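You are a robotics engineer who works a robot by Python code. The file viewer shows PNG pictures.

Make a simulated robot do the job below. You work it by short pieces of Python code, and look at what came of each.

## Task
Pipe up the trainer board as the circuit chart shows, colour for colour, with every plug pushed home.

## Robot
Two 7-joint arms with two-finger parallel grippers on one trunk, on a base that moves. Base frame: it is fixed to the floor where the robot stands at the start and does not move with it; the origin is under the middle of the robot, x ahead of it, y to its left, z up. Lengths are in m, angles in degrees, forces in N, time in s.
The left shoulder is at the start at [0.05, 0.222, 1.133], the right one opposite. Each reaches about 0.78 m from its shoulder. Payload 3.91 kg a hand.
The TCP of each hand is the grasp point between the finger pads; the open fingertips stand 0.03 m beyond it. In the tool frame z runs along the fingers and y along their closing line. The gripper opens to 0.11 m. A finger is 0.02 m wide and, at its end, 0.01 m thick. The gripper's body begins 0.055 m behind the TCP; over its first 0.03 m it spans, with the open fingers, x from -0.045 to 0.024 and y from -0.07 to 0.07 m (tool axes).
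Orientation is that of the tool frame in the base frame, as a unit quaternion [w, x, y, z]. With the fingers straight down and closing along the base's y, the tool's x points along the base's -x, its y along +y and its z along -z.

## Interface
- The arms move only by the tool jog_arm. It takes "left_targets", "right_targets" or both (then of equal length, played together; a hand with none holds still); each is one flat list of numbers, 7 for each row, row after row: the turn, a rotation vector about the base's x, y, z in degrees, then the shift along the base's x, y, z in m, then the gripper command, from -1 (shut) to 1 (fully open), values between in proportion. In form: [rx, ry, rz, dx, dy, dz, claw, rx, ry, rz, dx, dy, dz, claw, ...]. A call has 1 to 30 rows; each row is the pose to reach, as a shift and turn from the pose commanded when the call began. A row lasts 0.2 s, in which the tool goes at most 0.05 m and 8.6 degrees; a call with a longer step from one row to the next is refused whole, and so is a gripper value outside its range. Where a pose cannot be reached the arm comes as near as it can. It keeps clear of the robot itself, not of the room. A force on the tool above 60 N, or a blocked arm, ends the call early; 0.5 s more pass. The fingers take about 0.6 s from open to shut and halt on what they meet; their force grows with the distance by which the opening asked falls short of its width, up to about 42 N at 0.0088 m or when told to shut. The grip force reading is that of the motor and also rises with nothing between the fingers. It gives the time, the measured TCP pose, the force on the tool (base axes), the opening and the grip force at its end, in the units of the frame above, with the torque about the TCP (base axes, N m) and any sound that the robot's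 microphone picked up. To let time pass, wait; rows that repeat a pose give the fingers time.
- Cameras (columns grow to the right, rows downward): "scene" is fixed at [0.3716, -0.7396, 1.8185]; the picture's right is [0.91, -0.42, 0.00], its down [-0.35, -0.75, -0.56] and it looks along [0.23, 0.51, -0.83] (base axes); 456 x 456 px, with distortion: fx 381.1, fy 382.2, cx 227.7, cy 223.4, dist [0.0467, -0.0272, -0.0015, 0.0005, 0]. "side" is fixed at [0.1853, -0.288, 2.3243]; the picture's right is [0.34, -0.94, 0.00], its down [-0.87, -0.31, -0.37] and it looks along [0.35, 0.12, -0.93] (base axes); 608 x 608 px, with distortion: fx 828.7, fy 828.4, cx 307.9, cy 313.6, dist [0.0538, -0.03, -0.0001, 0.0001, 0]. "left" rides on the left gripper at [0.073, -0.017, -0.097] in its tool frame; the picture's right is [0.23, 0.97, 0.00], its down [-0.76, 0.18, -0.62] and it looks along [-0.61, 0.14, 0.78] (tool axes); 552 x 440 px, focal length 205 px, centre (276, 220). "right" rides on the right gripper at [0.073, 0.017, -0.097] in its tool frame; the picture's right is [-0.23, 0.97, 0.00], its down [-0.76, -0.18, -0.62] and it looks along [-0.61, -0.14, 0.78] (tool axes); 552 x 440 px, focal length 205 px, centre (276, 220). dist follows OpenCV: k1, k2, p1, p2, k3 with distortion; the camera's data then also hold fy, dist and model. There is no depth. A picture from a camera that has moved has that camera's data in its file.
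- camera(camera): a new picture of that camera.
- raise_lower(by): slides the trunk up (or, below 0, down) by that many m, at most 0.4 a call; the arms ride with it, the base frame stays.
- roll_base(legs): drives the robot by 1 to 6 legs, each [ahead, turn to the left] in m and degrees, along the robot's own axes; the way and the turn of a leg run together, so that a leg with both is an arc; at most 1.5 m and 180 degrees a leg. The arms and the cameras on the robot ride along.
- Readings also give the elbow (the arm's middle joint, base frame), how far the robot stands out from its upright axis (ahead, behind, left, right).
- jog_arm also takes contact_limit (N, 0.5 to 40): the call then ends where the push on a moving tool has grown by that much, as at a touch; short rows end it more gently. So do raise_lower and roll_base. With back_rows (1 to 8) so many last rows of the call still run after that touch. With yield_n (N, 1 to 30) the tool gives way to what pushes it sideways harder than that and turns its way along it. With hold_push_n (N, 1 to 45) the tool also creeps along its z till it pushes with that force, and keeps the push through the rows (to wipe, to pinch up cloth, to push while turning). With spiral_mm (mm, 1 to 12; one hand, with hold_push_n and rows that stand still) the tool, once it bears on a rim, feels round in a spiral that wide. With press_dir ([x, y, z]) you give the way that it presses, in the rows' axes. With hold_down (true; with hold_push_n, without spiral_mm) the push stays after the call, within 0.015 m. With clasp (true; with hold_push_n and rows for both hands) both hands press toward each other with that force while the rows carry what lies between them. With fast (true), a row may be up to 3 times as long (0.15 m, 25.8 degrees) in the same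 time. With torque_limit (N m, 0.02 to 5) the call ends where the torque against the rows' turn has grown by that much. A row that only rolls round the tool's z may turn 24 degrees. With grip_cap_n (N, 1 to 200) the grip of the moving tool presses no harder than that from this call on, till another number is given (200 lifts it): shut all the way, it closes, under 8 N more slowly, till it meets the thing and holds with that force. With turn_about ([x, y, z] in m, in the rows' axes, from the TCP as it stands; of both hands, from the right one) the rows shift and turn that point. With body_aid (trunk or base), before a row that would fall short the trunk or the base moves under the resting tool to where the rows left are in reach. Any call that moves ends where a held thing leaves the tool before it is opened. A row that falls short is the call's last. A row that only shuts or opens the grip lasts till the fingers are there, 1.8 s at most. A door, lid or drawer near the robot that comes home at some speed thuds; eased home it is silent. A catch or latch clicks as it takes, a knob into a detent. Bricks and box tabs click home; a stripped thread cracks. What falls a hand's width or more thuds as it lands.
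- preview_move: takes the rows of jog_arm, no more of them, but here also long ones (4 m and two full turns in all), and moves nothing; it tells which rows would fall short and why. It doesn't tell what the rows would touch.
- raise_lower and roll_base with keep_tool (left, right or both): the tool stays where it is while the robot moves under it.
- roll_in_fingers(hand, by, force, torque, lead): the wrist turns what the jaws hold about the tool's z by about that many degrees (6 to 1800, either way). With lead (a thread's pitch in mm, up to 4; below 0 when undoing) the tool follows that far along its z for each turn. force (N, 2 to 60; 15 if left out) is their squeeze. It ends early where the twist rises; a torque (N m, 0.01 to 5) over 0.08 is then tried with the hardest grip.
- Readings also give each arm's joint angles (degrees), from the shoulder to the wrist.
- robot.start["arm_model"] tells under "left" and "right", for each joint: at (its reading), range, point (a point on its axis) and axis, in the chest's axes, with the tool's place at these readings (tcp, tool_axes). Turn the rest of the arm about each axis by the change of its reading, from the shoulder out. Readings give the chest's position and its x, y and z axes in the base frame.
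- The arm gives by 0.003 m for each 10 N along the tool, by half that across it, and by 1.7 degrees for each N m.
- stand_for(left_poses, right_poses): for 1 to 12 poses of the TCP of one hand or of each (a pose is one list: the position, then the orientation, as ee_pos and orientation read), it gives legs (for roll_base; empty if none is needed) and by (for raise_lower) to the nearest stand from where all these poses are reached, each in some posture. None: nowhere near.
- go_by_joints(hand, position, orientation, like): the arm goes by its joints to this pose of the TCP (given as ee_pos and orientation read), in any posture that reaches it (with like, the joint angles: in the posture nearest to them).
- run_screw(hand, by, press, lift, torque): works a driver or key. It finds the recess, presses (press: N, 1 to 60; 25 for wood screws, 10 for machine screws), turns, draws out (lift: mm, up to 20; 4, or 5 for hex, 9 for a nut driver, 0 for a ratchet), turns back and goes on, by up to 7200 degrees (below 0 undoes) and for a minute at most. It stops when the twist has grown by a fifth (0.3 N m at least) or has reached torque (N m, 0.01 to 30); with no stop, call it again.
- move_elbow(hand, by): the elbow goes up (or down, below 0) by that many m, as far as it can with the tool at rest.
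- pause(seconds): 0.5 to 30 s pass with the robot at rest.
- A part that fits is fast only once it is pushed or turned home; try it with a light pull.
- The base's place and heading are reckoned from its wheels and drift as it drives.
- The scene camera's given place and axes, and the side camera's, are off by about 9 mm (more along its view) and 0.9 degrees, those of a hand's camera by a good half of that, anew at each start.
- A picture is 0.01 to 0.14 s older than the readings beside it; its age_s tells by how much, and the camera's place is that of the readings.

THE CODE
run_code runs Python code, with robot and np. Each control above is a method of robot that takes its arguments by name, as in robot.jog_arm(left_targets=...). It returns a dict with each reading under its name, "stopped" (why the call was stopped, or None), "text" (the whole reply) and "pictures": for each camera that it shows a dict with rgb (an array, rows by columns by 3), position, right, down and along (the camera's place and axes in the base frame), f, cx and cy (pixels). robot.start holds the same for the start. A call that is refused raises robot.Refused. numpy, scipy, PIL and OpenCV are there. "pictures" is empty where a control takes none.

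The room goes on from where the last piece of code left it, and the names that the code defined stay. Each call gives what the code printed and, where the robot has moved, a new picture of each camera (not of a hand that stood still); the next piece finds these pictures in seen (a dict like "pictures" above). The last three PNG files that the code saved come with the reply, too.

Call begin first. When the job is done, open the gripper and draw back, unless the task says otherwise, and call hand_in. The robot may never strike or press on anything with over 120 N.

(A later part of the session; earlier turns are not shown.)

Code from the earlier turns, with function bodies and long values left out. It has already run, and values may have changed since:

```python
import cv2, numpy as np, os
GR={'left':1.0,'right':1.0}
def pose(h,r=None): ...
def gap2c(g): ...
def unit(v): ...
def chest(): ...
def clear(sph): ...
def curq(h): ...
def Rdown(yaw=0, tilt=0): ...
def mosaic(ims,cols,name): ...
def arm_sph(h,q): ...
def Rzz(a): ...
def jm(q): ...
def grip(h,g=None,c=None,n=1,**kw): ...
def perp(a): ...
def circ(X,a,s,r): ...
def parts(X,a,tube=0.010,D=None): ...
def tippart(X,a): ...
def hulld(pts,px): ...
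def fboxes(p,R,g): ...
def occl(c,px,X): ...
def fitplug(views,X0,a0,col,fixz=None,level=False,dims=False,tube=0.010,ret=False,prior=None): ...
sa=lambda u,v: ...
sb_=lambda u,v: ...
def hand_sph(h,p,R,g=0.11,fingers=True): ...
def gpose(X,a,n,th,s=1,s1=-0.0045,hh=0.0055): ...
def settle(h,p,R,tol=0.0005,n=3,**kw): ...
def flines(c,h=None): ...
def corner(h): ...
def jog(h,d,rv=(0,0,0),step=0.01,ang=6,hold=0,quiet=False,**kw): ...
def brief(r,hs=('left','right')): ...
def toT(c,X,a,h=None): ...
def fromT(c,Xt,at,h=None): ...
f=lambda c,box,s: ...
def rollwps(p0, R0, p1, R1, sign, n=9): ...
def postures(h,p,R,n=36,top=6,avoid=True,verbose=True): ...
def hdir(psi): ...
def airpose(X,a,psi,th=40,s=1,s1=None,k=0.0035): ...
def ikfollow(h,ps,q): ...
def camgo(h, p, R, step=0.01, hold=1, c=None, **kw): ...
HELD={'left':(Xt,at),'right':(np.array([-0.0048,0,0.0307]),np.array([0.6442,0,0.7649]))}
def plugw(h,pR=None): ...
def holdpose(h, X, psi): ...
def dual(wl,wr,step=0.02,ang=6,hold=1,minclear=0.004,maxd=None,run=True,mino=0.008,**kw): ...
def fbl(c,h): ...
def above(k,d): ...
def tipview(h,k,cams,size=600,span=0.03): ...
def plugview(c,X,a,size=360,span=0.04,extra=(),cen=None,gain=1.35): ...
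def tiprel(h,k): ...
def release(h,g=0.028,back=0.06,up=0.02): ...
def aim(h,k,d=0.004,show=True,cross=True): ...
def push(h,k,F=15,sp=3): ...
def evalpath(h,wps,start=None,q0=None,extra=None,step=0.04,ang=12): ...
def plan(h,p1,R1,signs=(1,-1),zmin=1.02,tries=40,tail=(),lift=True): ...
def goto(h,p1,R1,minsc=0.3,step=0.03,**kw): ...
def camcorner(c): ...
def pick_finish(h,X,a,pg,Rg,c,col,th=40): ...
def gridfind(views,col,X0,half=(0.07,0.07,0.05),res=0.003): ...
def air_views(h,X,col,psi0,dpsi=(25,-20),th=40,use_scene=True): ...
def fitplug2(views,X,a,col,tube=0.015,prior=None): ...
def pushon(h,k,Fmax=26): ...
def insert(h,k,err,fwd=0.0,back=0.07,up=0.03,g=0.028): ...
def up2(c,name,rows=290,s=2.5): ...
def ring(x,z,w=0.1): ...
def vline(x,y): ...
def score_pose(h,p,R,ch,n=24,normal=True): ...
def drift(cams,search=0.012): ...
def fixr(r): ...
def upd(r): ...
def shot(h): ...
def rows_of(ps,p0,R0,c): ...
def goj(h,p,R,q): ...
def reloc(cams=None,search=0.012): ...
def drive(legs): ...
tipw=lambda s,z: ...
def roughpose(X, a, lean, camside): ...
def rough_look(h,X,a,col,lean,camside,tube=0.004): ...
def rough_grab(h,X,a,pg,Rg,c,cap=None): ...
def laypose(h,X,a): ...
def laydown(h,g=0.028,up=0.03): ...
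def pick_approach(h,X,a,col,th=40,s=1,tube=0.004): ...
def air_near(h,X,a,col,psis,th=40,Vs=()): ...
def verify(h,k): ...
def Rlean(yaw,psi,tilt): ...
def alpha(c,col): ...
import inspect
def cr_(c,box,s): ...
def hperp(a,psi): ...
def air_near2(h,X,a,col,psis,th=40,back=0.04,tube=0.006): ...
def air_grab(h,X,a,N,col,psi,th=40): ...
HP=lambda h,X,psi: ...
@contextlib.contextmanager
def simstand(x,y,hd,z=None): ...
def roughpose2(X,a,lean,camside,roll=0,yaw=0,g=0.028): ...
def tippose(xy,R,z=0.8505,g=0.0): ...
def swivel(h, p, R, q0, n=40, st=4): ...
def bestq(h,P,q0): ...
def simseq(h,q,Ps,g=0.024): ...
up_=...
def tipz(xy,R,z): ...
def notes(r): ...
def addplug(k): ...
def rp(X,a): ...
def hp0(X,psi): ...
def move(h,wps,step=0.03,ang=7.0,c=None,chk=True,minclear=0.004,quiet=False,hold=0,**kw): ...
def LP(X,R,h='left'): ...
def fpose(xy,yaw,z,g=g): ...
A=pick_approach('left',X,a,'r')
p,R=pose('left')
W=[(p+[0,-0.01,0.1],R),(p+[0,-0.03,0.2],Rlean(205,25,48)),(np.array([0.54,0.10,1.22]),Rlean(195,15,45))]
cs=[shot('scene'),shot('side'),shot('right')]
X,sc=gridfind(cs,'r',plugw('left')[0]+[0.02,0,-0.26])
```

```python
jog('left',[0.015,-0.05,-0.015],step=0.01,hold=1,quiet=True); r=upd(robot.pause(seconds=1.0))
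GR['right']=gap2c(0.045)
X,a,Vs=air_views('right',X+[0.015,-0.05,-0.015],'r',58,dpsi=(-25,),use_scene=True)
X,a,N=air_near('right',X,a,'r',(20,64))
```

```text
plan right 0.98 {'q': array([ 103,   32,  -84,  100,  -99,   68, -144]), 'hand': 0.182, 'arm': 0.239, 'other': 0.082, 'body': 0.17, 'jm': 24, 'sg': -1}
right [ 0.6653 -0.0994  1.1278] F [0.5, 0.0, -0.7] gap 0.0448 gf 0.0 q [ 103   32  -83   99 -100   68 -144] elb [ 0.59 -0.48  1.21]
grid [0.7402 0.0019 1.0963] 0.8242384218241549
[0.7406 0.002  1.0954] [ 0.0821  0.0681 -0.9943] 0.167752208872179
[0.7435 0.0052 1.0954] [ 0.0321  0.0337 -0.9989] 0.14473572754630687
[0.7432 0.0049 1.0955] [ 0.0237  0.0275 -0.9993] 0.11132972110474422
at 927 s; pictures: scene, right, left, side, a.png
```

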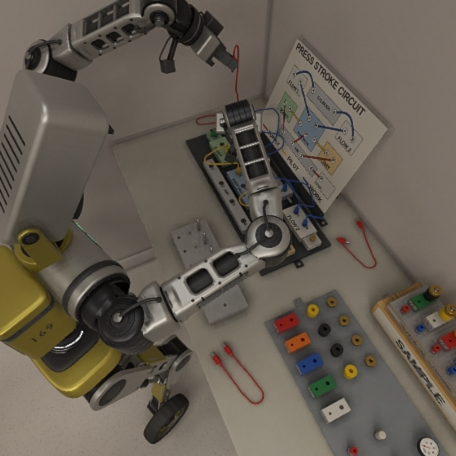

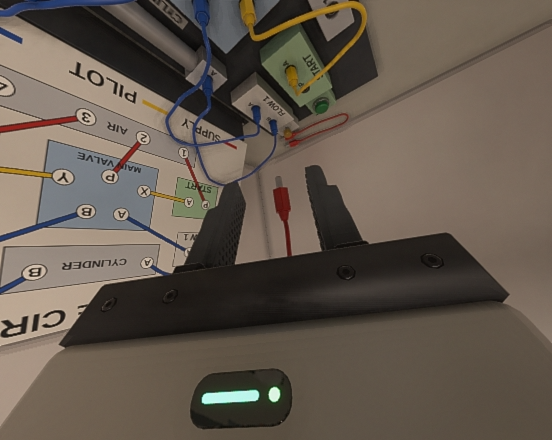

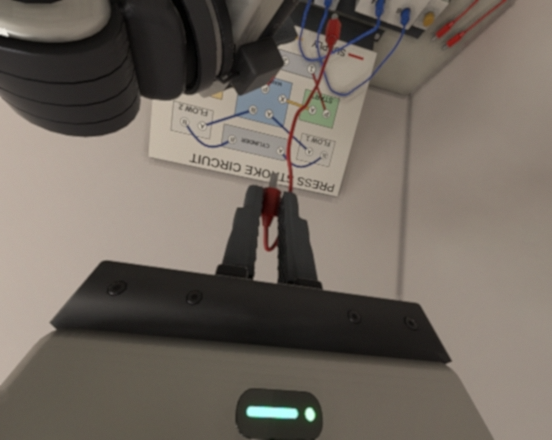

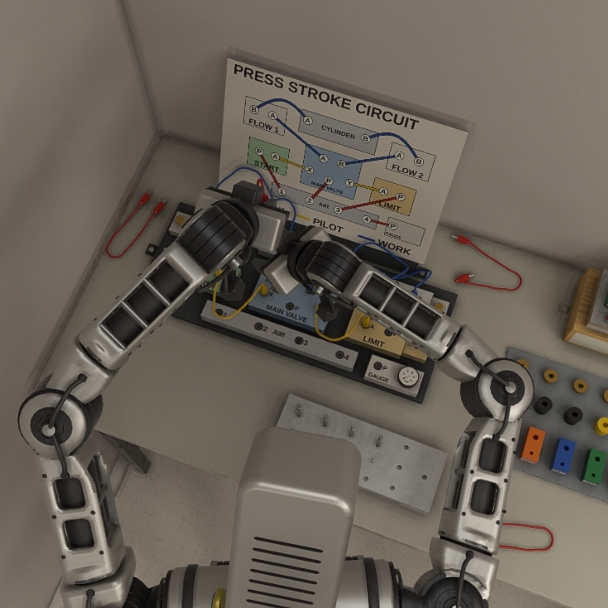

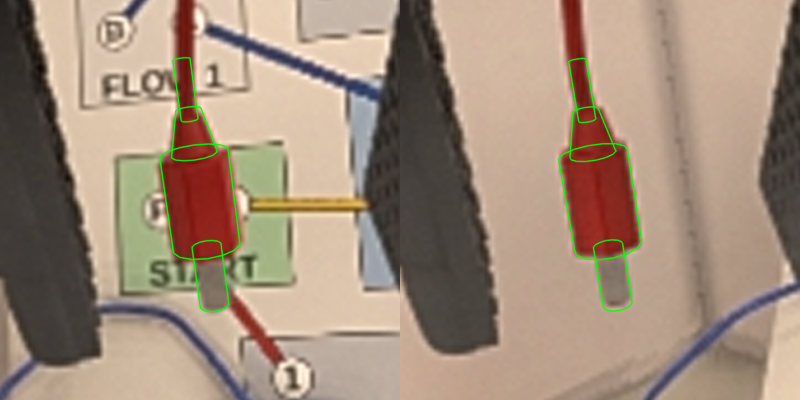

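```python
air_grab('right',X,a,N,'r',42)
WL=[HP('left',(0.69,0.02,1.27),0),HP('left',(0.69,0.09,1.19),0),HP('left',(0.71,0.125,1.10),3),HP('left',(0.73,0.135,1.02),5),HP('left',(0.74,0.134,0.97),5)]
WR=[HP('right',(0.77,-0.01,1.11),42),HP('right',(0.78,-0.03,1.11),40),HP('right',(0.75,-0.04,1.08),40),HP('right',(0.71,-0.03,1.04),40),HP('right',(0.70,-0.025,1.03),40)]
dual(WL,WR,run=False)
```

```text
off [-0.8441 -0.1091  0.3661] [0.7431 0.0047 1.0951] [ 0.0104  0.0054 -0.9999] 0.11185347982885709
held [ 0.003  -0.0007  0.0277] [ 0.6626 -0.0197  0.7487] 0.079 corner s 0.0063
right [ 0.7304 -0.0063  1.1176] F [0.8, 0.9, -0.2] gap 0.0126 gf 41.5 q [ 102    9  -88   69 -108   67 -136] elb [ 0.58 -0.37  1.21]
dual ikerr 0.0002 hand 0.051 left pSA arm 0.054 left lwall between 0.018 dist [0.204 0.175] [  96   33 -102   74 -103   47 -148] [  98   17  -92   89 -118   68 -119]
at 931 s; pictures: scene, right, side, b.png
```

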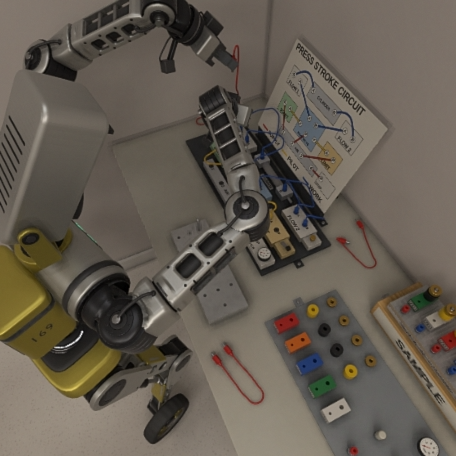

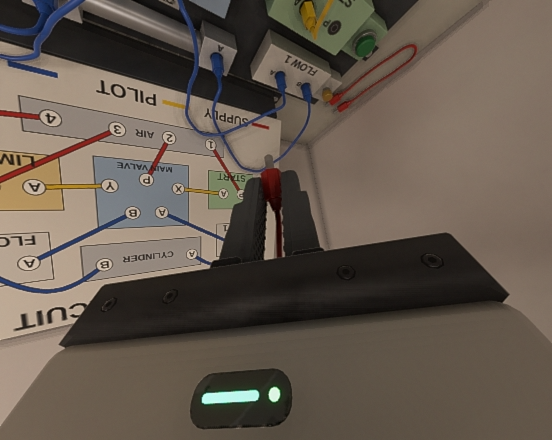

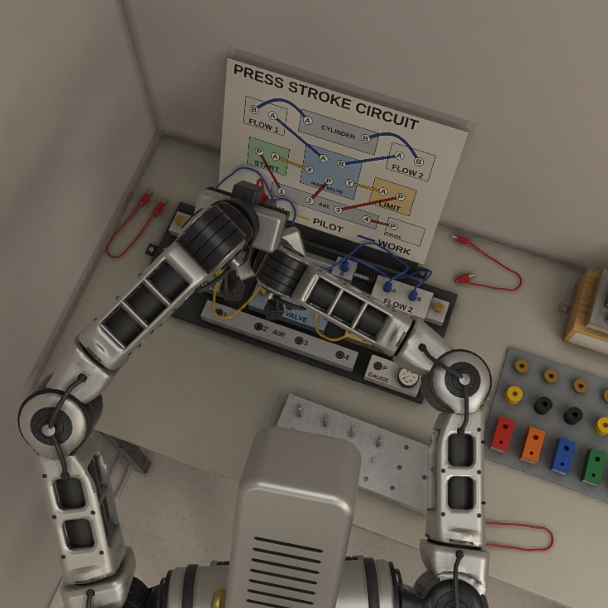

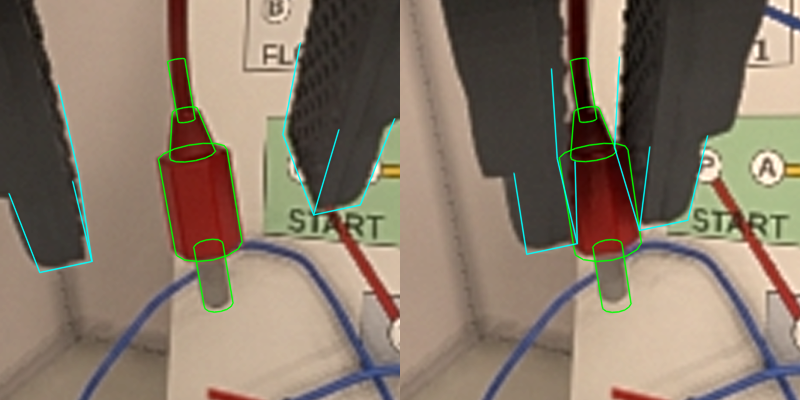

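```python
WL[0]=HP('left',(0.69,0.035,1.275),0); WL[1]=HP('left',(0.69,0.105,1.20),0)
r=dual(WL,WR,step=0.015,maxd=0.215)
reloc()
```

```text
dual ikerr 0.0002 hand 0.051 left pSA arm 0.054 left lwall between 0.020 dist [0.209 0.175] [  96   33 -102   74 -103   47 -148] [  98   17  -92   89 -118   68 -119]
left [0.7204 0.1316 0.9907] F [0.2, 0.0, -0.5] gap 0.0132 gf 42.3 q [  95   32 -101   73 -103   47 -149] elb [0.32 0.19 1.17]
right [ 0.6884 -0.0351  1.053 ] F [0.1, 0.0, -0.5] gap 0.0125 gf 41.9 q [  98   16  -92   88 -118   67 -119] elb [ 0.59 -0.4   1.19]
drift n 4 shift mm [ 1.9325 -1.6573] turn -0.14 res [0.8 1.3 0.2 0.2]
at 938 s; pictures: scene, right, left, side
```

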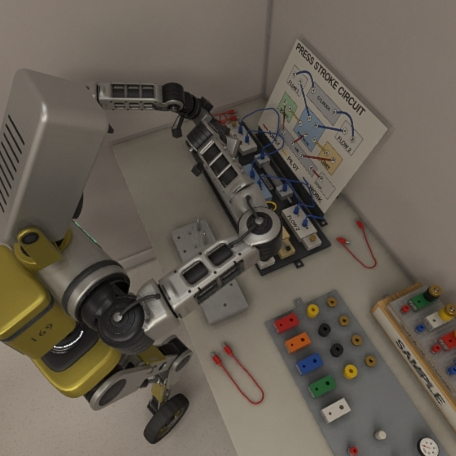

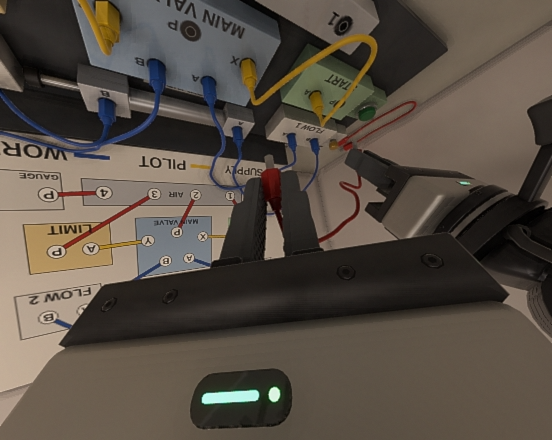

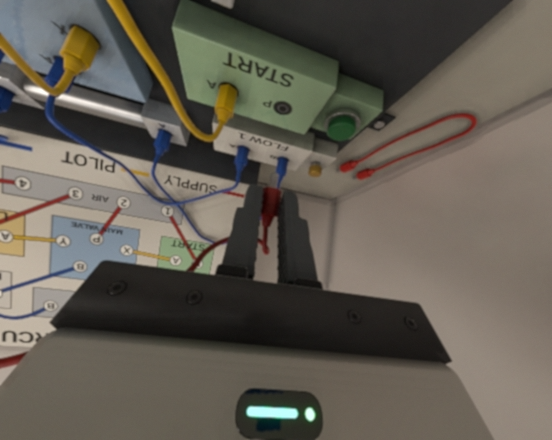

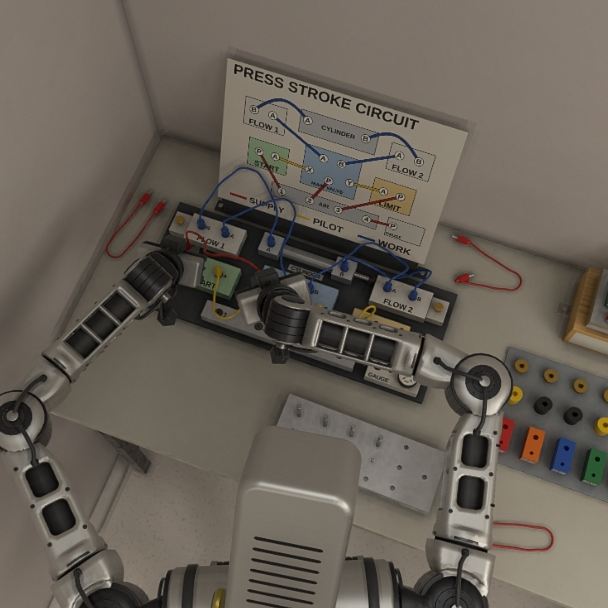

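```python
r=dual([HP('left',above('SP',0.01),3)],[HP('right',(0.705,-0.02,1.01),40)],step=0.01,maxd=0.2,contact_limit=4)
err=aim('left','SP')
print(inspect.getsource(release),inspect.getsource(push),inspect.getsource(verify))
```

```text
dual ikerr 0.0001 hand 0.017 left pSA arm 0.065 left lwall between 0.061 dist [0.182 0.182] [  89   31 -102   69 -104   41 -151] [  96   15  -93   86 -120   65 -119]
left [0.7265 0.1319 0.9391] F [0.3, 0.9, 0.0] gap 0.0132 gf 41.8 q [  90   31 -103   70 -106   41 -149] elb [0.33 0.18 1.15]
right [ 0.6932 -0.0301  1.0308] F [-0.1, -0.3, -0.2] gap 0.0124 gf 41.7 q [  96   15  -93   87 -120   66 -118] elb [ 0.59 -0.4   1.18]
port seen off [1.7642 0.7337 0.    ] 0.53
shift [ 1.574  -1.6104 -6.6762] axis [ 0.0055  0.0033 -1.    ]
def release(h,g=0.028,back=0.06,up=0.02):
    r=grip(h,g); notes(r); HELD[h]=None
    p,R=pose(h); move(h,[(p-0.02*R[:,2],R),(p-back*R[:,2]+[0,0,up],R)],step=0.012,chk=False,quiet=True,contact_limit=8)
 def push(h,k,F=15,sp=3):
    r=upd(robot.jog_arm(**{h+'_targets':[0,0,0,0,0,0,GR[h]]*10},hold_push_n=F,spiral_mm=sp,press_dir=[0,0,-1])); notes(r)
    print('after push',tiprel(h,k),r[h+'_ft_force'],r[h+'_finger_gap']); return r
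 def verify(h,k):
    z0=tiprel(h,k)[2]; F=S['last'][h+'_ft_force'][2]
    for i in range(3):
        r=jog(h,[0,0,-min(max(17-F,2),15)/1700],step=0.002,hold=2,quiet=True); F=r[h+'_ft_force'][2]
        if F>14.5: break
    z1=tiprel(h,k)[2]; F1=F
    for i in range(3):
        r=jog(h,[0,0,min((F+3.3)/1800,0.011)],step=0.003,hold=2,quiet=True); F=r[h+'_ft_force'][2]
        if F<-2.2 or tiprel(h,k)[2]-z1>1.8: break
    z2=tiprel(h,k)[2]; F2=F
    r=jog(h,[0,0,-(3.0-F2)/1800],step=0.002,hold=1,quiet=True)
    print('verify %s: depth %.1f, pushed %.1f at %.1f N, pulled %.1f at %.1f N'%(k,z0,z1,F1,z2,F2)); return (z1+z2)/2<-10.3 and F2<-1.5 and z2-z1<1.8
at 941 s; pictures: scene, right, left, side, a.png
```

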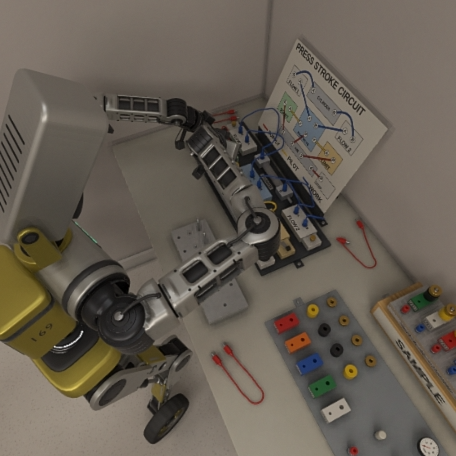

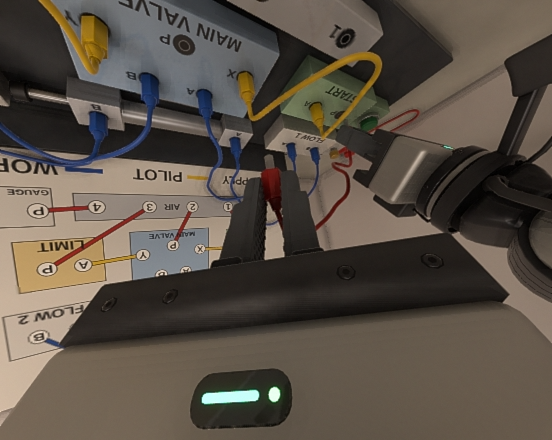

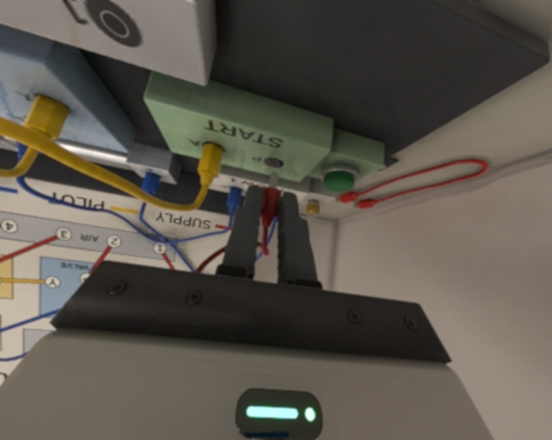

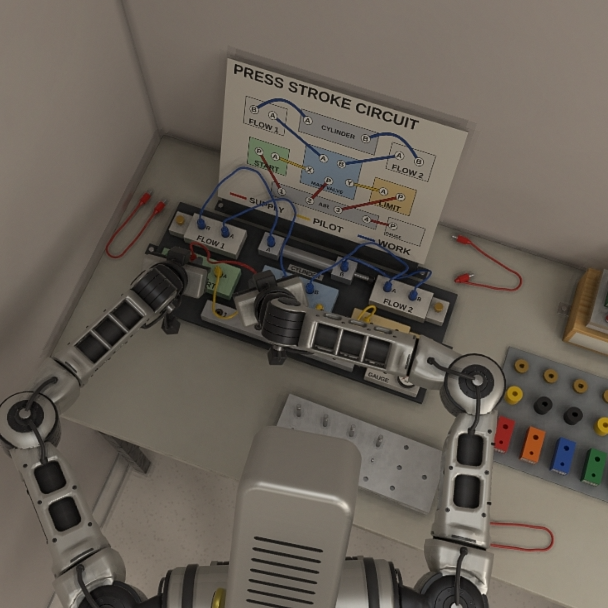

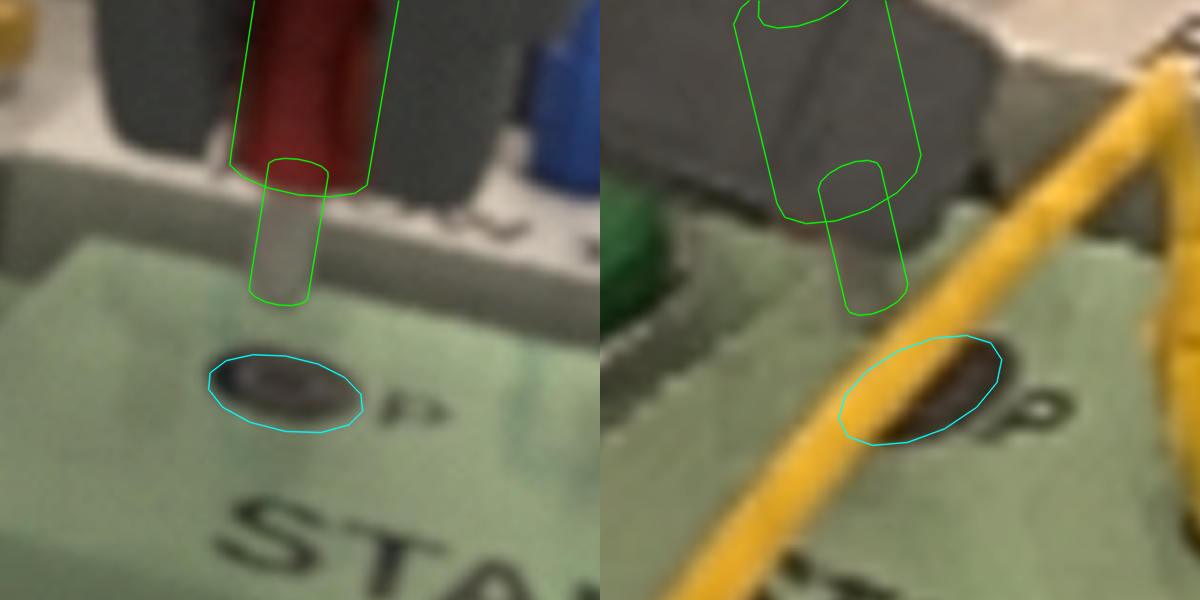

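```python
insert('left','SP',err,fwd=0.0008,back=0.06,up=0.04,g=0.022)
addplug('SP')
```

```text
start [ 0.9473 -0.8444  2.2592]
NOTE ['the left tool went since the first touch: [-0.0022, -0.0002, -0.0089]', 'heard: snap', 'stopped in row 10 (left hand): it sank and bears again, or is held from two sides; the commanded pose is now the measured one']
after push [  2.4491  -0.0743 -13.0359] [-4.8, -0.1, 2.4] 0.0132
verify SP: depth -13.0, pushed -13.0 at 14.7 N, pulled -13.0 at -3.8 N
at 956 s; pictures: scene, left, side
```

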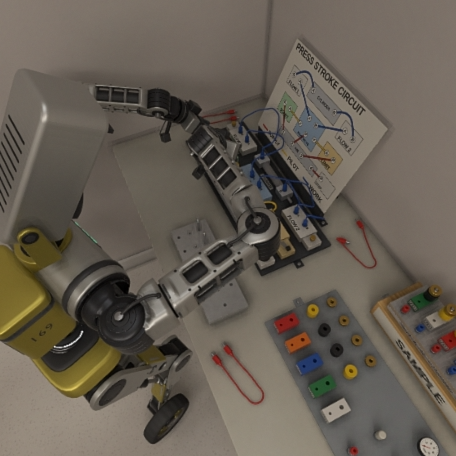

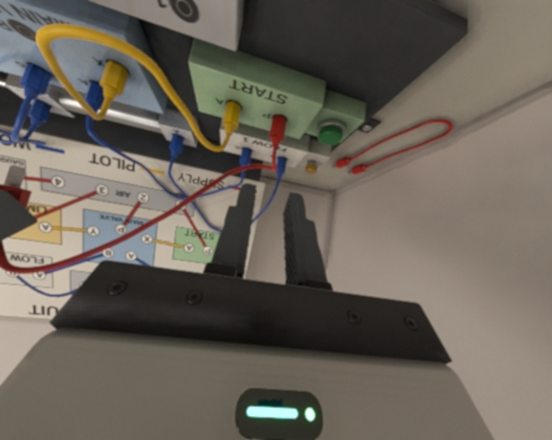

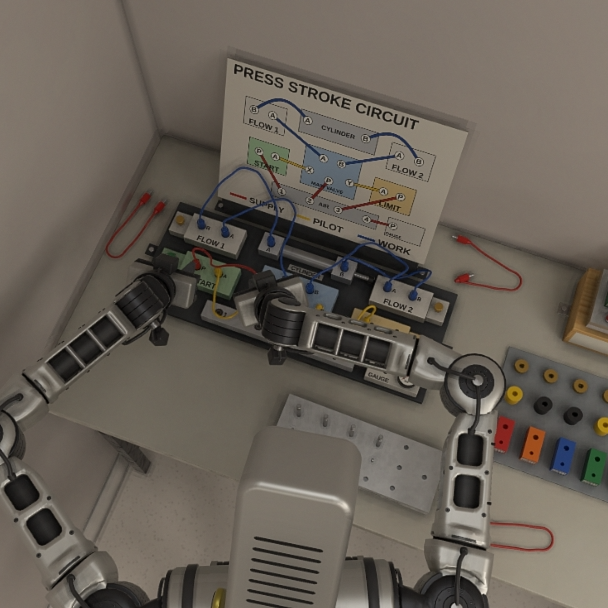

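```python
pl,Rl=pose('left'); print(clear(arm_sph('left',curq('left'))))
move('left',[(pl+[0.0,0.005,0.05],Rl),(np.array([0.70,0.17,1.10]),Rdown(0,40))],step=0.025)
W=[HP('right',(0.66,-0.005,1.01),35),HP('right',(0.62,0.025,0.99),32),HP('right',(0.615,0.028,0.93),30),HP('right',above('A1',0.012)-0.025*hdir(30),30)]
r=move('right',W,step=0.012,hold=1,contact_limit=4)
```

```text
(0.03927237213558189, 'lwall')
check left ikerr 0.0000 hand 0.080 pSP arm 0.039 lwall other 0.037 q [ 103.   38.  -94.   70.  -89.   58. -168.]
left [0.7005 0.1685 1.1002] F [-0.2, 0.0, 0.6] gap 0.0222 gf 0.0 q [ 103   38  -93   70  -90   58 -168] elb [0.3  0.2  1.21]
check right ikerr 0.0002 hand 0.029 board arm 0.116 pegs other 0.072 q [  88.   -4. -100.   74. -131.   69.  -98.]
right [0.6398 0.0368 0.9433] F [-0.9, 0.6, -0.7] gap 0.0125 gf 42.1 q [  88   -4 -101   74 -130   69  -98] elb [ 0.56 -0.31  1.14]
at 966 s; pictures: scene, right, left, side
```

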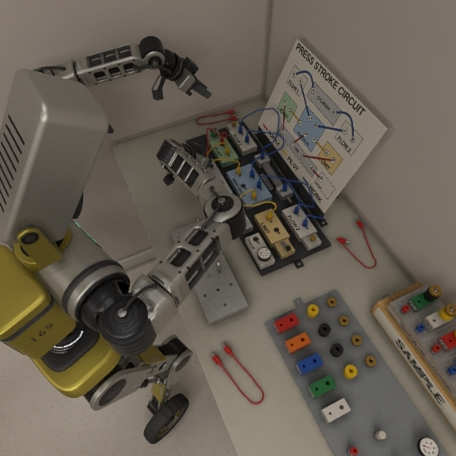

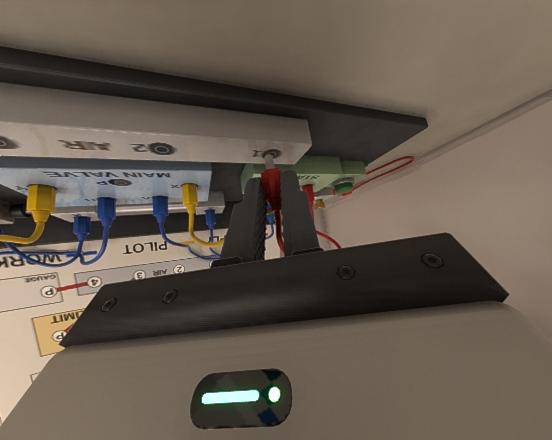

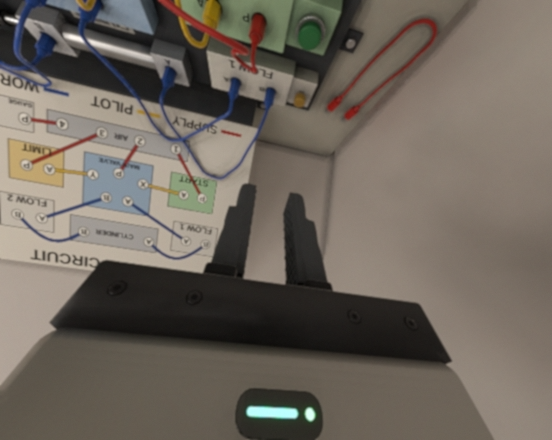

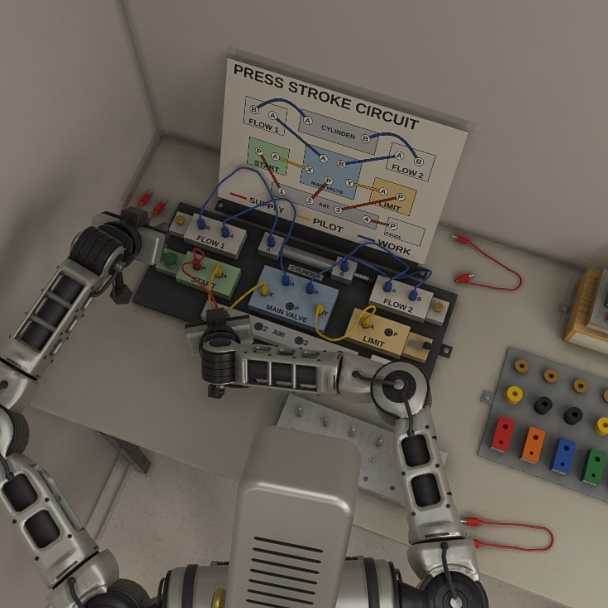

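```python
r=move('right',[HP('right',above('A1',0.01),30)],step=0.008,hold=1,contact_limit=4)
err=aim('right','A1',cross=False)
```

```text
check right ikerr 0.0000 hand 0.027 board arm 0.116 pegs other 0.081 q [  88.   -6. -101.   66. -129.   65. -103.]
right [0.6574 0.0498 0.9399] F [0.0, 0.1, -0.1] gap 0.0125 gf 41.9 q [  88   -6 -101   67 -129   66 -102] elb [ 0.55 -0.3   1.13]
port seen off [-0.712  -0.9947  0.    ] 0.78
shift [ 1.8568 -1.6849 -4.0777] axis [-0.0023  0.0003 -1.    ]
at 967 s; pictures: scene, right, side, a.png
```

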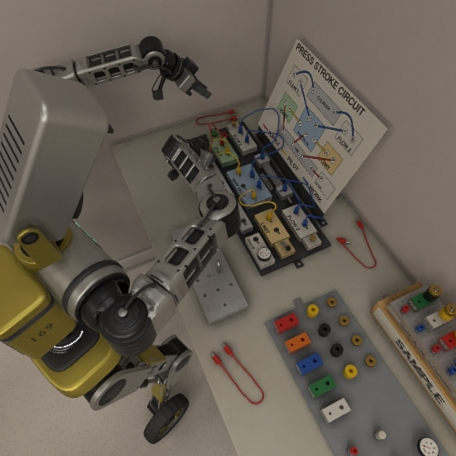

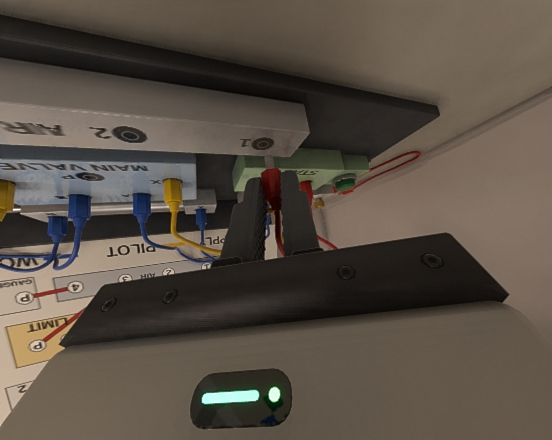

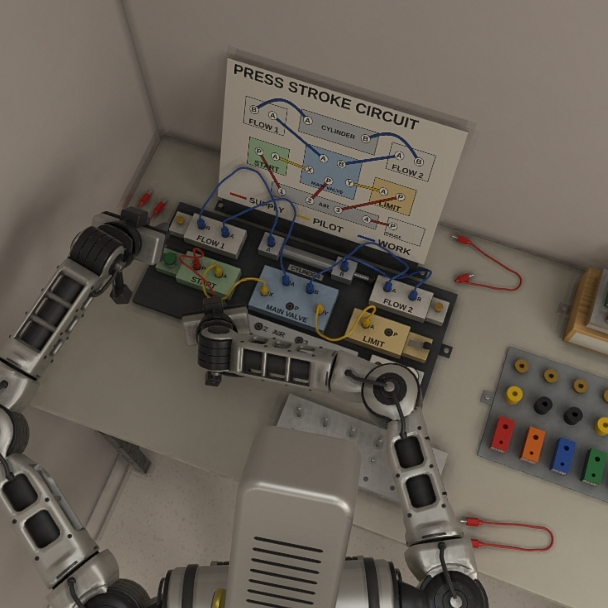

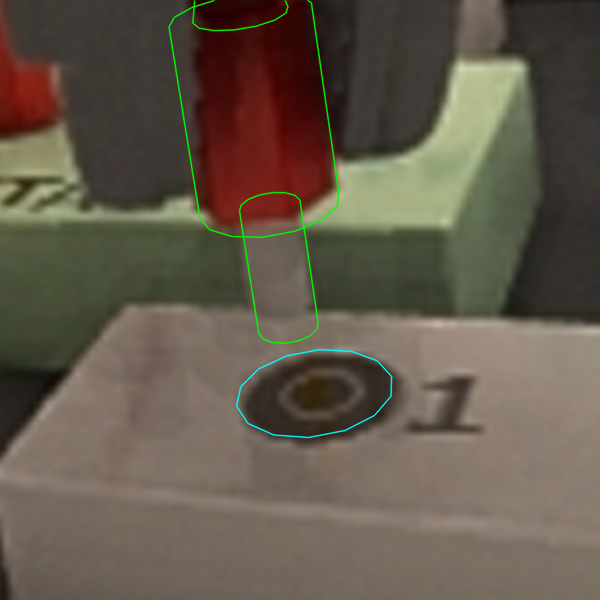

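```python
insert('right','A1',err,fwd=0.0,back=0.07,up=0.02)
addplug('A1')
```

```text
start [ 0.5686 -0.3554  3.1638]
NOTE ['the right tool went since the first touch: [-0.002, -0.0012, -0.0115]', 'heard: snap', 'stopped in row 10 (right hand): it sank and bears again, or is held from two sides; the commanded pose is now the measured one']
after push [ -1.1219  -2.0005 -11.6707] [-3.9, -1.3, 3.2] 0.0122
verify A1: depth -11.7, pushed -11.7 at 17.6 N, pulled -11.7 at -2.5 N
at 981 s; pictures: scene, right, side
```

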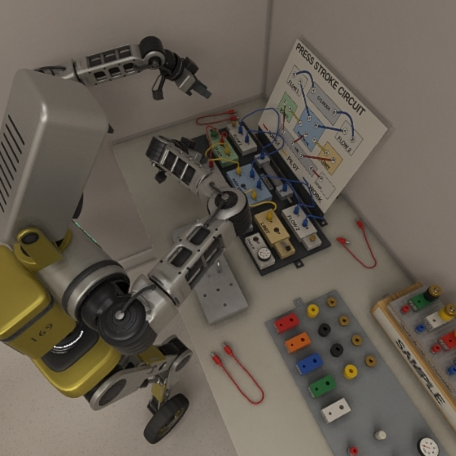

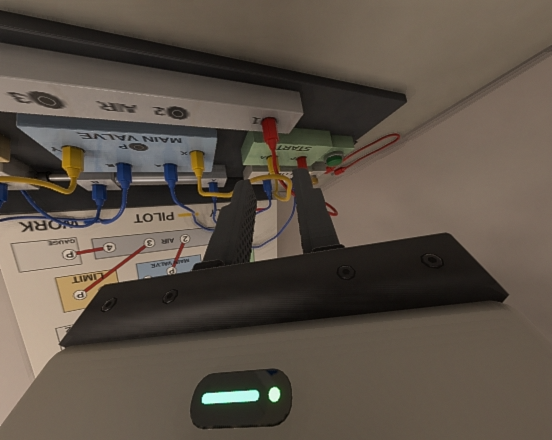

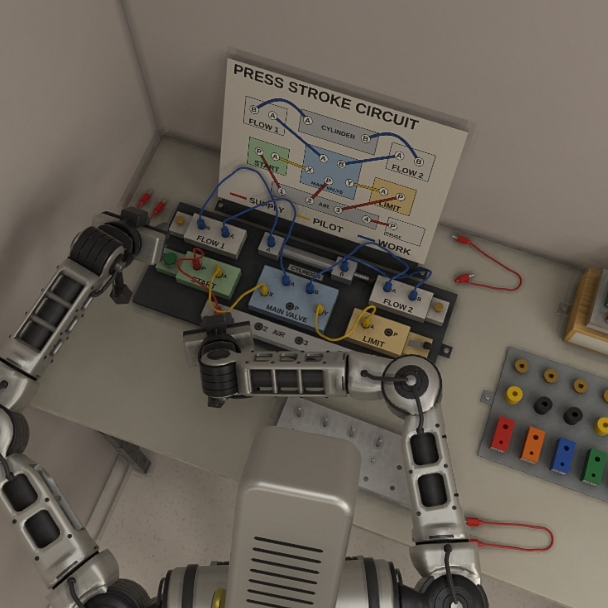

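```python
pr_,Rr=pose('right')
move('right',[(pr_+[-0.01,-0.005,0.06],Rr),(np.array([0.62,-0.08,1.1]),Rdown(30,40)),(np.array([0.62,-0.18,1.12]),Rdown(35,40))],quiet=True)
goto('left',np.array([0.62,0.10,1.15]),Rlean(205,25,35),signs=(-1,),lift=False)
c0,C0=chest(); XR,aR=np.array([0.854,0.2622,0.855]),unit(np.array([0.9722,-0.2341,0]))
res=[]
for lean in(20,25,30,35):
  for roll in(4,8):
    for yaw in(10,16,22):
      P=roughpose2(XR,aR,lean,1,roll=roll,yaw=yaw,g=0.026); res.append((round(clear(hand_sph('left',*P,0.026,fingers=False))[0],3),clear(hand_sph('left',*P,0.026,fingers=False))[1],lean,roll,yaw))
print(sorted(res,reverse=True)[:12])
PR2=roughpose2(XR,aR,28,1,roll=8,yaw=18,g=0.026)
for hd in(-16,-10,-4):
    with simstand(c0[0],c0[1],hd):
        print(hd,simseq('left',curq('left'),[(np.array([0.80,0.2,1.08]),PR2[1]),up_(PR2,0.04),PR2,up_(PR2,0.2),up_(PR2,0.35)]))
```

```text
plan left 0.94 {'q': array([ 112,   38,  -91,   94, -102,   83,   59]), 'hand': 0.085, 'arm': 0.044, 'other': 0.127, 'body': 0.232, 'jm': 15, 'sg': -1}
left [0.6197 0.1005 1.1506] F [0.5, 0.1, -0.8] gap 0.0222 gf 0.0 q [ 111   38  -90   94 -102   84   59] elb [0.28 0.2  1.24]
[(0.012, 'lwall', 30, 8, 22), (0.011, 'lwall', 25, 8, 22), (0.011, 'board', 35, 8, 22), (0.01, 'lwall', 20, 8, 22), (0.007, 'lwall', 25, 8, 16), (0.007, 'lwall', 20, 8, 16), (0.006, 'lwall', 35, 8, 16), (0.006, 'lwall', 35, 4, 22), (0.006, 'lwall', 30, 8, 16), (0.005, 'lwall', 30, 4, 22), (0.004, 'lwall', 25, 4, 22), (0.003, 'lwall', 20, 4, 22)]
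-16 ([(0.0, 0.064, 30), (0.0, 0.052, 40), (0.0, 0.052, 36), (0.0, 0.052, 36), (0.021, 0.052, 5)], array([ 125.0211,   49.3152,  -99.2732,   13.9682, -100.5427,   84.7623,  -21.1762]))
-10 ([(0.0, 0.066, 31), (0.0, 0.052, 30), (0.0, 0.052, 24), (0.0, 0.052, 24), (0.032, 0.052, 5)], array([120.9236,  44.1126, -98.3525,  16.9091, -96.9475,  82.6152, -17.7834]))
-4 ([(0.0, 0.072, 31), (0.002, 0.053, 5), (0.008, 0.055, 5), (0.007, 0.052, 2), (0.043, 0.058, 9)], array([117.1658,  34.9439, -96.719 ,  11.8049, -94.0612,  80.1621, -18.7441]))
at 992 s; pictures: scene, right, left, side
```

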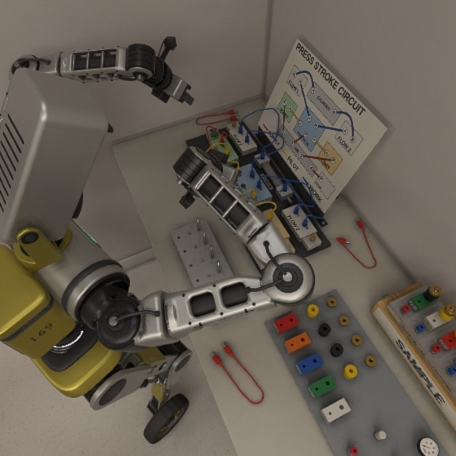

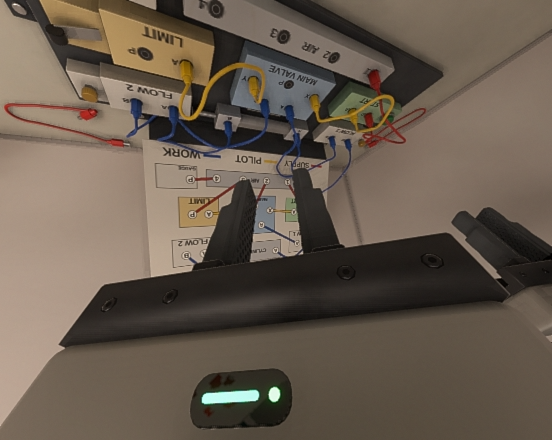

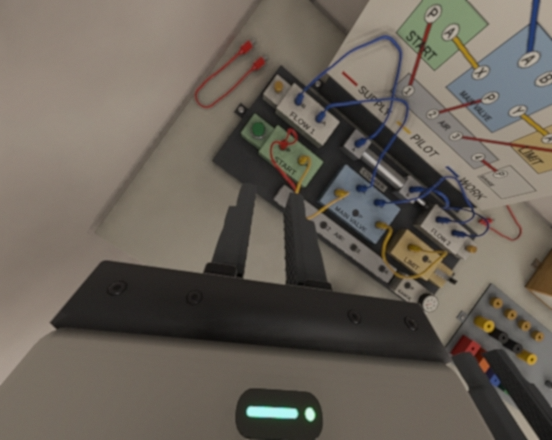

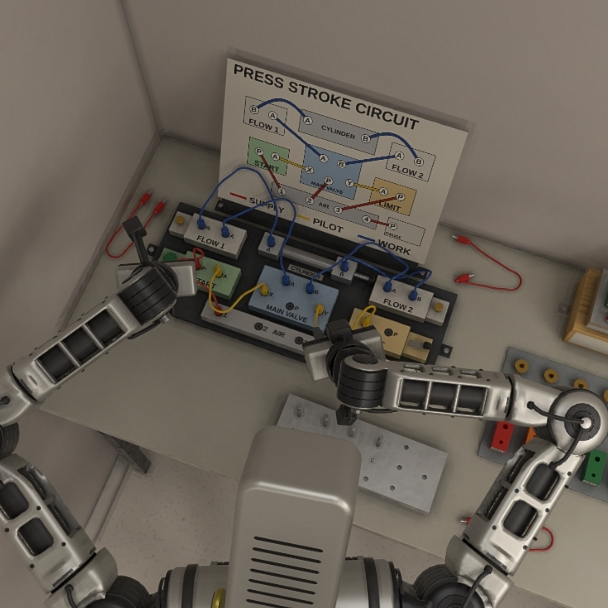

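```python
r=drive([[0,-38]]); reloc(); print(chest()[0])
GR['left']=gap2c(0.027)
def rp(X,a): return roughpose2(X,a,28,1,roll=7,yaw=17,g=0.027)
pg,Rg=rp(XR,aR)
move('left',[(np.array([0.78,0.05,1.14]),Rlean(185,5,32)),(np.array([0.81,0.22,1.08]),Rg),(pg+[-0.005,-0.005,0.09],Rg),(pg+[0,-0.002,0.04],Rg)],step=0.022,hold=2)
c=shot('left'); X,a,rms=fitplug([c],XR,aR,'r',level=True,fixz=0.855,tube=0.004); print(X,a,rms,(c['tcp'][0]-pose('left')[0])*1000)
mosaic([plugview(c,X,a,600,0.06,extra=flines(c))],1,'a.png')
```

```text
[0.1674, -0.2673, -15.1] [0.581, 0.293, 0.453, 0.458] [ 0.1701 -0.2664  1.1517]
drift n 3 shift mm [ 0.0162 -2.8801] turn -0.56 res [1.  1.  0.3]
[ 0.1696 -0.2637  1.1517]
check left ikerr 0.0000 hand 0.008 lwall arm 0.049 lwall other 0.144 q [ 85.  68. -99.  42. -85.  51.  -7.]
left [0.8407 0.2552 0.9243] F [-0.3, -0.5, 0.5] gap 0.0271 gf 0.1 q [ 85  68 -97  42 -87  52  -7] elb [0.48 0.16 1.14]
[0.8522 0.261  0.855 ] [ 0.974  -0.2264  0.    ] 0.09181586533235608 [-1.2771 -0.0614  0.3581]
at 1002 s; pictures: scene, right, left, side, a.png
```

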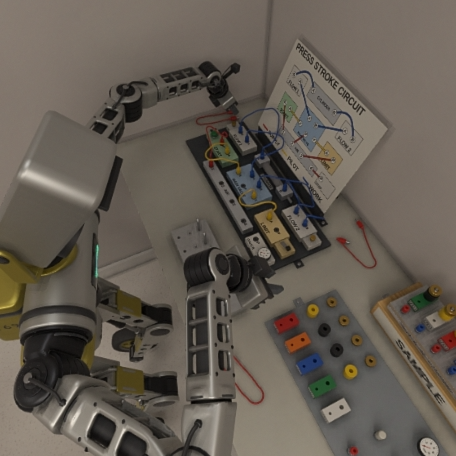

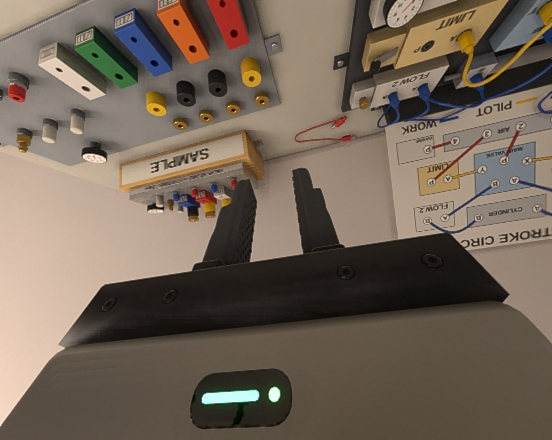

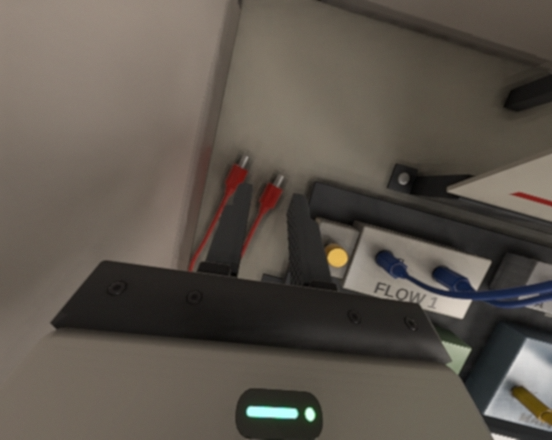

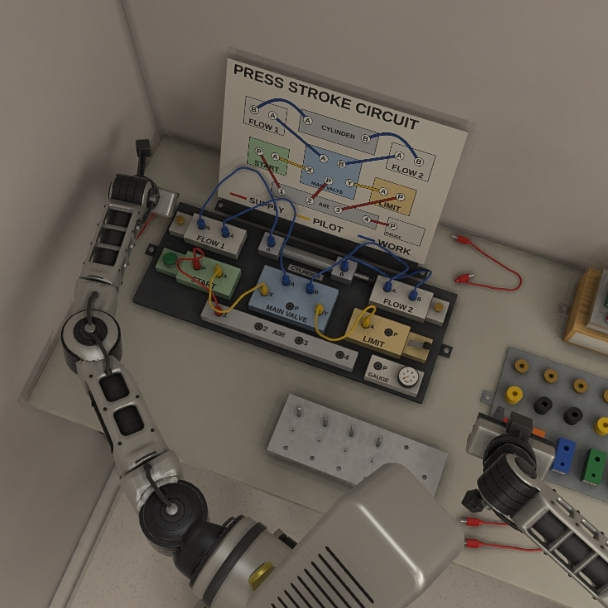

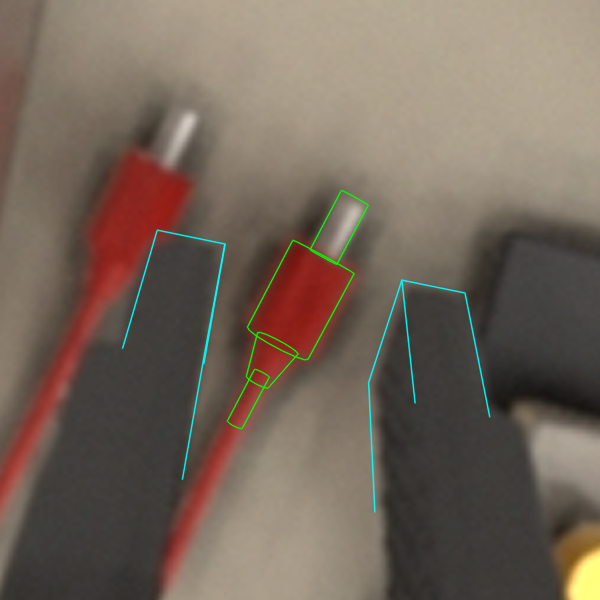

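```python
h='left'; pg,Rg=rp(X,a)
camgo(h,pg+[0,0,0.007],Rg,c=c,hold=0,step=0.004,contact_limit=4)
r=jog(h,[0,0,-0.011],step=0.001,contact_limit=3); c=shot(h); C=camcorner(c); print('corner',C)
X,a,rms=fitplug([c],X,a,'r',level=True,fixz=0.8555,tube=0.004); print(X,a,rms,toT(c,X,a))
im0=plugview(c,X,a,500,0.05,extra=flines(c))
if r['stopped'] and C[2]<0.8555:
    Xt,at=toT(c,X,Rzz(17)@a); Xt[1]=0; at[1]=0
    jog(h,[0,0,0.0003],quiet=True); grip(h,0.018); r=grip(h,c=-1); brief(r,[h]); HELD[h]=(Xt,unit(at))
    r=jog(h,[0,-0.003,0.03],hold=1); c=shot(h)
    mosaic([im0,plugview(c,*fromT(c,*HELD[h]),500,0.05,extra=flines(c))],2,'a.png')
else: mosaic([im0],1,'a.png')
```

```text
NOTE ["stopped in row 11 (left hand): the force on the tool changed by as much as was asked; the commanded pose now lies on the row's line, as far along as the tool got"]
left [0.8398 0.2561 0.8838] F [0.0, 0.0, 0.4] gap 0.0271 gf 0.0 q [ 79  66 -99  38 -80  46 -10] elb [0.48 0.15 1.12]
corner [0.8455 0.2591 0.8533]
[0.8537 0.2596 0.8555] [ 0.9765 -0.2153  0.    ] 0.11113425811235692 (array([-0.0017, -0.0003,  0.0319]), array([0.8652, 0.2713, 0.4217]))
left [0.8401 0.2565 0.8832] F [-0.4, 0.5, 0.5] gap 0.0114 gf 42.1 q [ 79  66 -99  39 -81  46  -9] elb [0.48 0.15 1.12]
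left [0.8385 0.2531 0.9127] F [-0.5, 0.5, 0.5] gap 0.0114 gf 41.9 q [  84   69 -100   44  -85   50   -6] elb [0.48 0.16 1.13]
at 1010 s; pictures: scene, left, side, a.png
```

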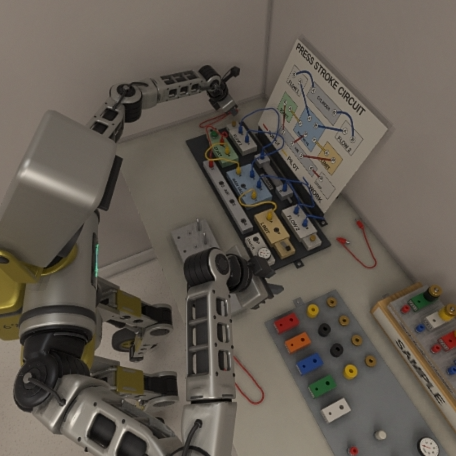

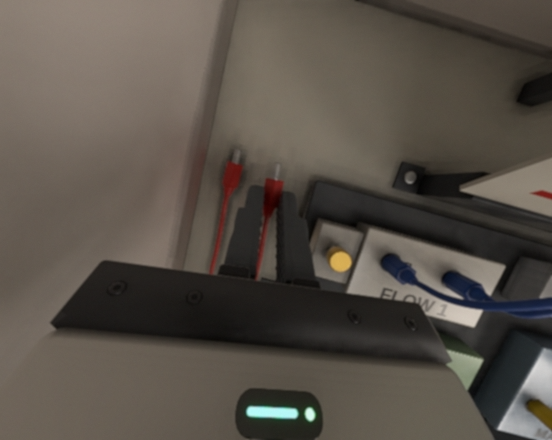

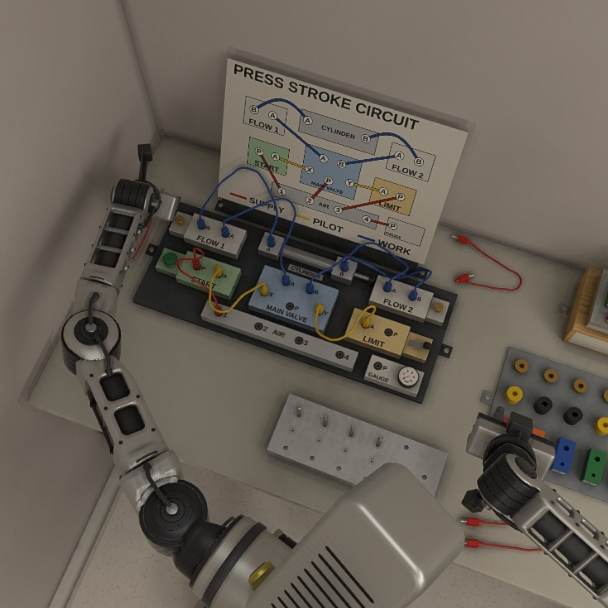

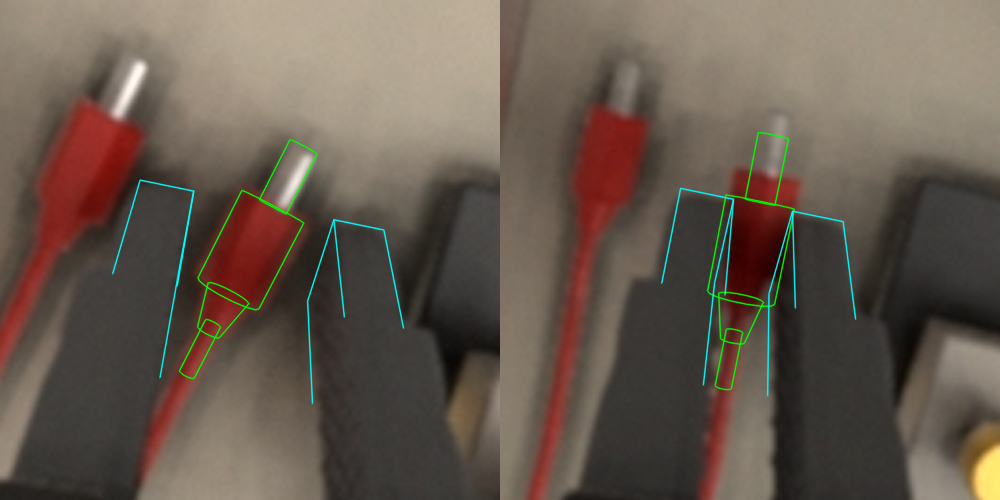

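```python
HELD[h]=(HELD[h][0]+HELD[h][1]*0.003,HELD[h][1])
p,R=pose(h)
W=[(np.array([0.82,0.247,1.05]),Rlean(185,12,32)),(np.array([0.80,0.245,1.16]),Rlean(185,12,40)),(np.array([0.785,0.24,1.26]),Rlean(185,12,48)),(np.array([0.76,0.20,1.33]),Rlean(185,8,50)),(np.array([0.70,0.02,1.35]),Rlean(175,-5,50))]
print(simseq(h,curq(h),W)[0],[round(clear(hand_sph(h,*P,0.012))[0],3) for P in W])
r=move(h,W[:3],step=0.012,hold=2)
```

```text
[(0.0, 0.053, 46), (0.0, 0.055, 38), (0.0, 0.057, 31), (0.0, 0.065, 22), (0.0, 0.071, 13)] [0.015, 0.019, 0.026, 0.062, 0.226]
check left ikerr 0.0002 hand 0.012 lwall arm 0.053 lwall other 0.355 q [ 126.   77.  -84.   64. -111.   83.    2.]
left [0.7866 0.239  1.2607] F [0.3, 0.7, -1.1] gap 0.0114 gf 41.9 q [ 129   76  -87   63 -110   83    2] elb [0.43 0.19 1.2 ]
at 1017 s; pictures: scene, left, side
```

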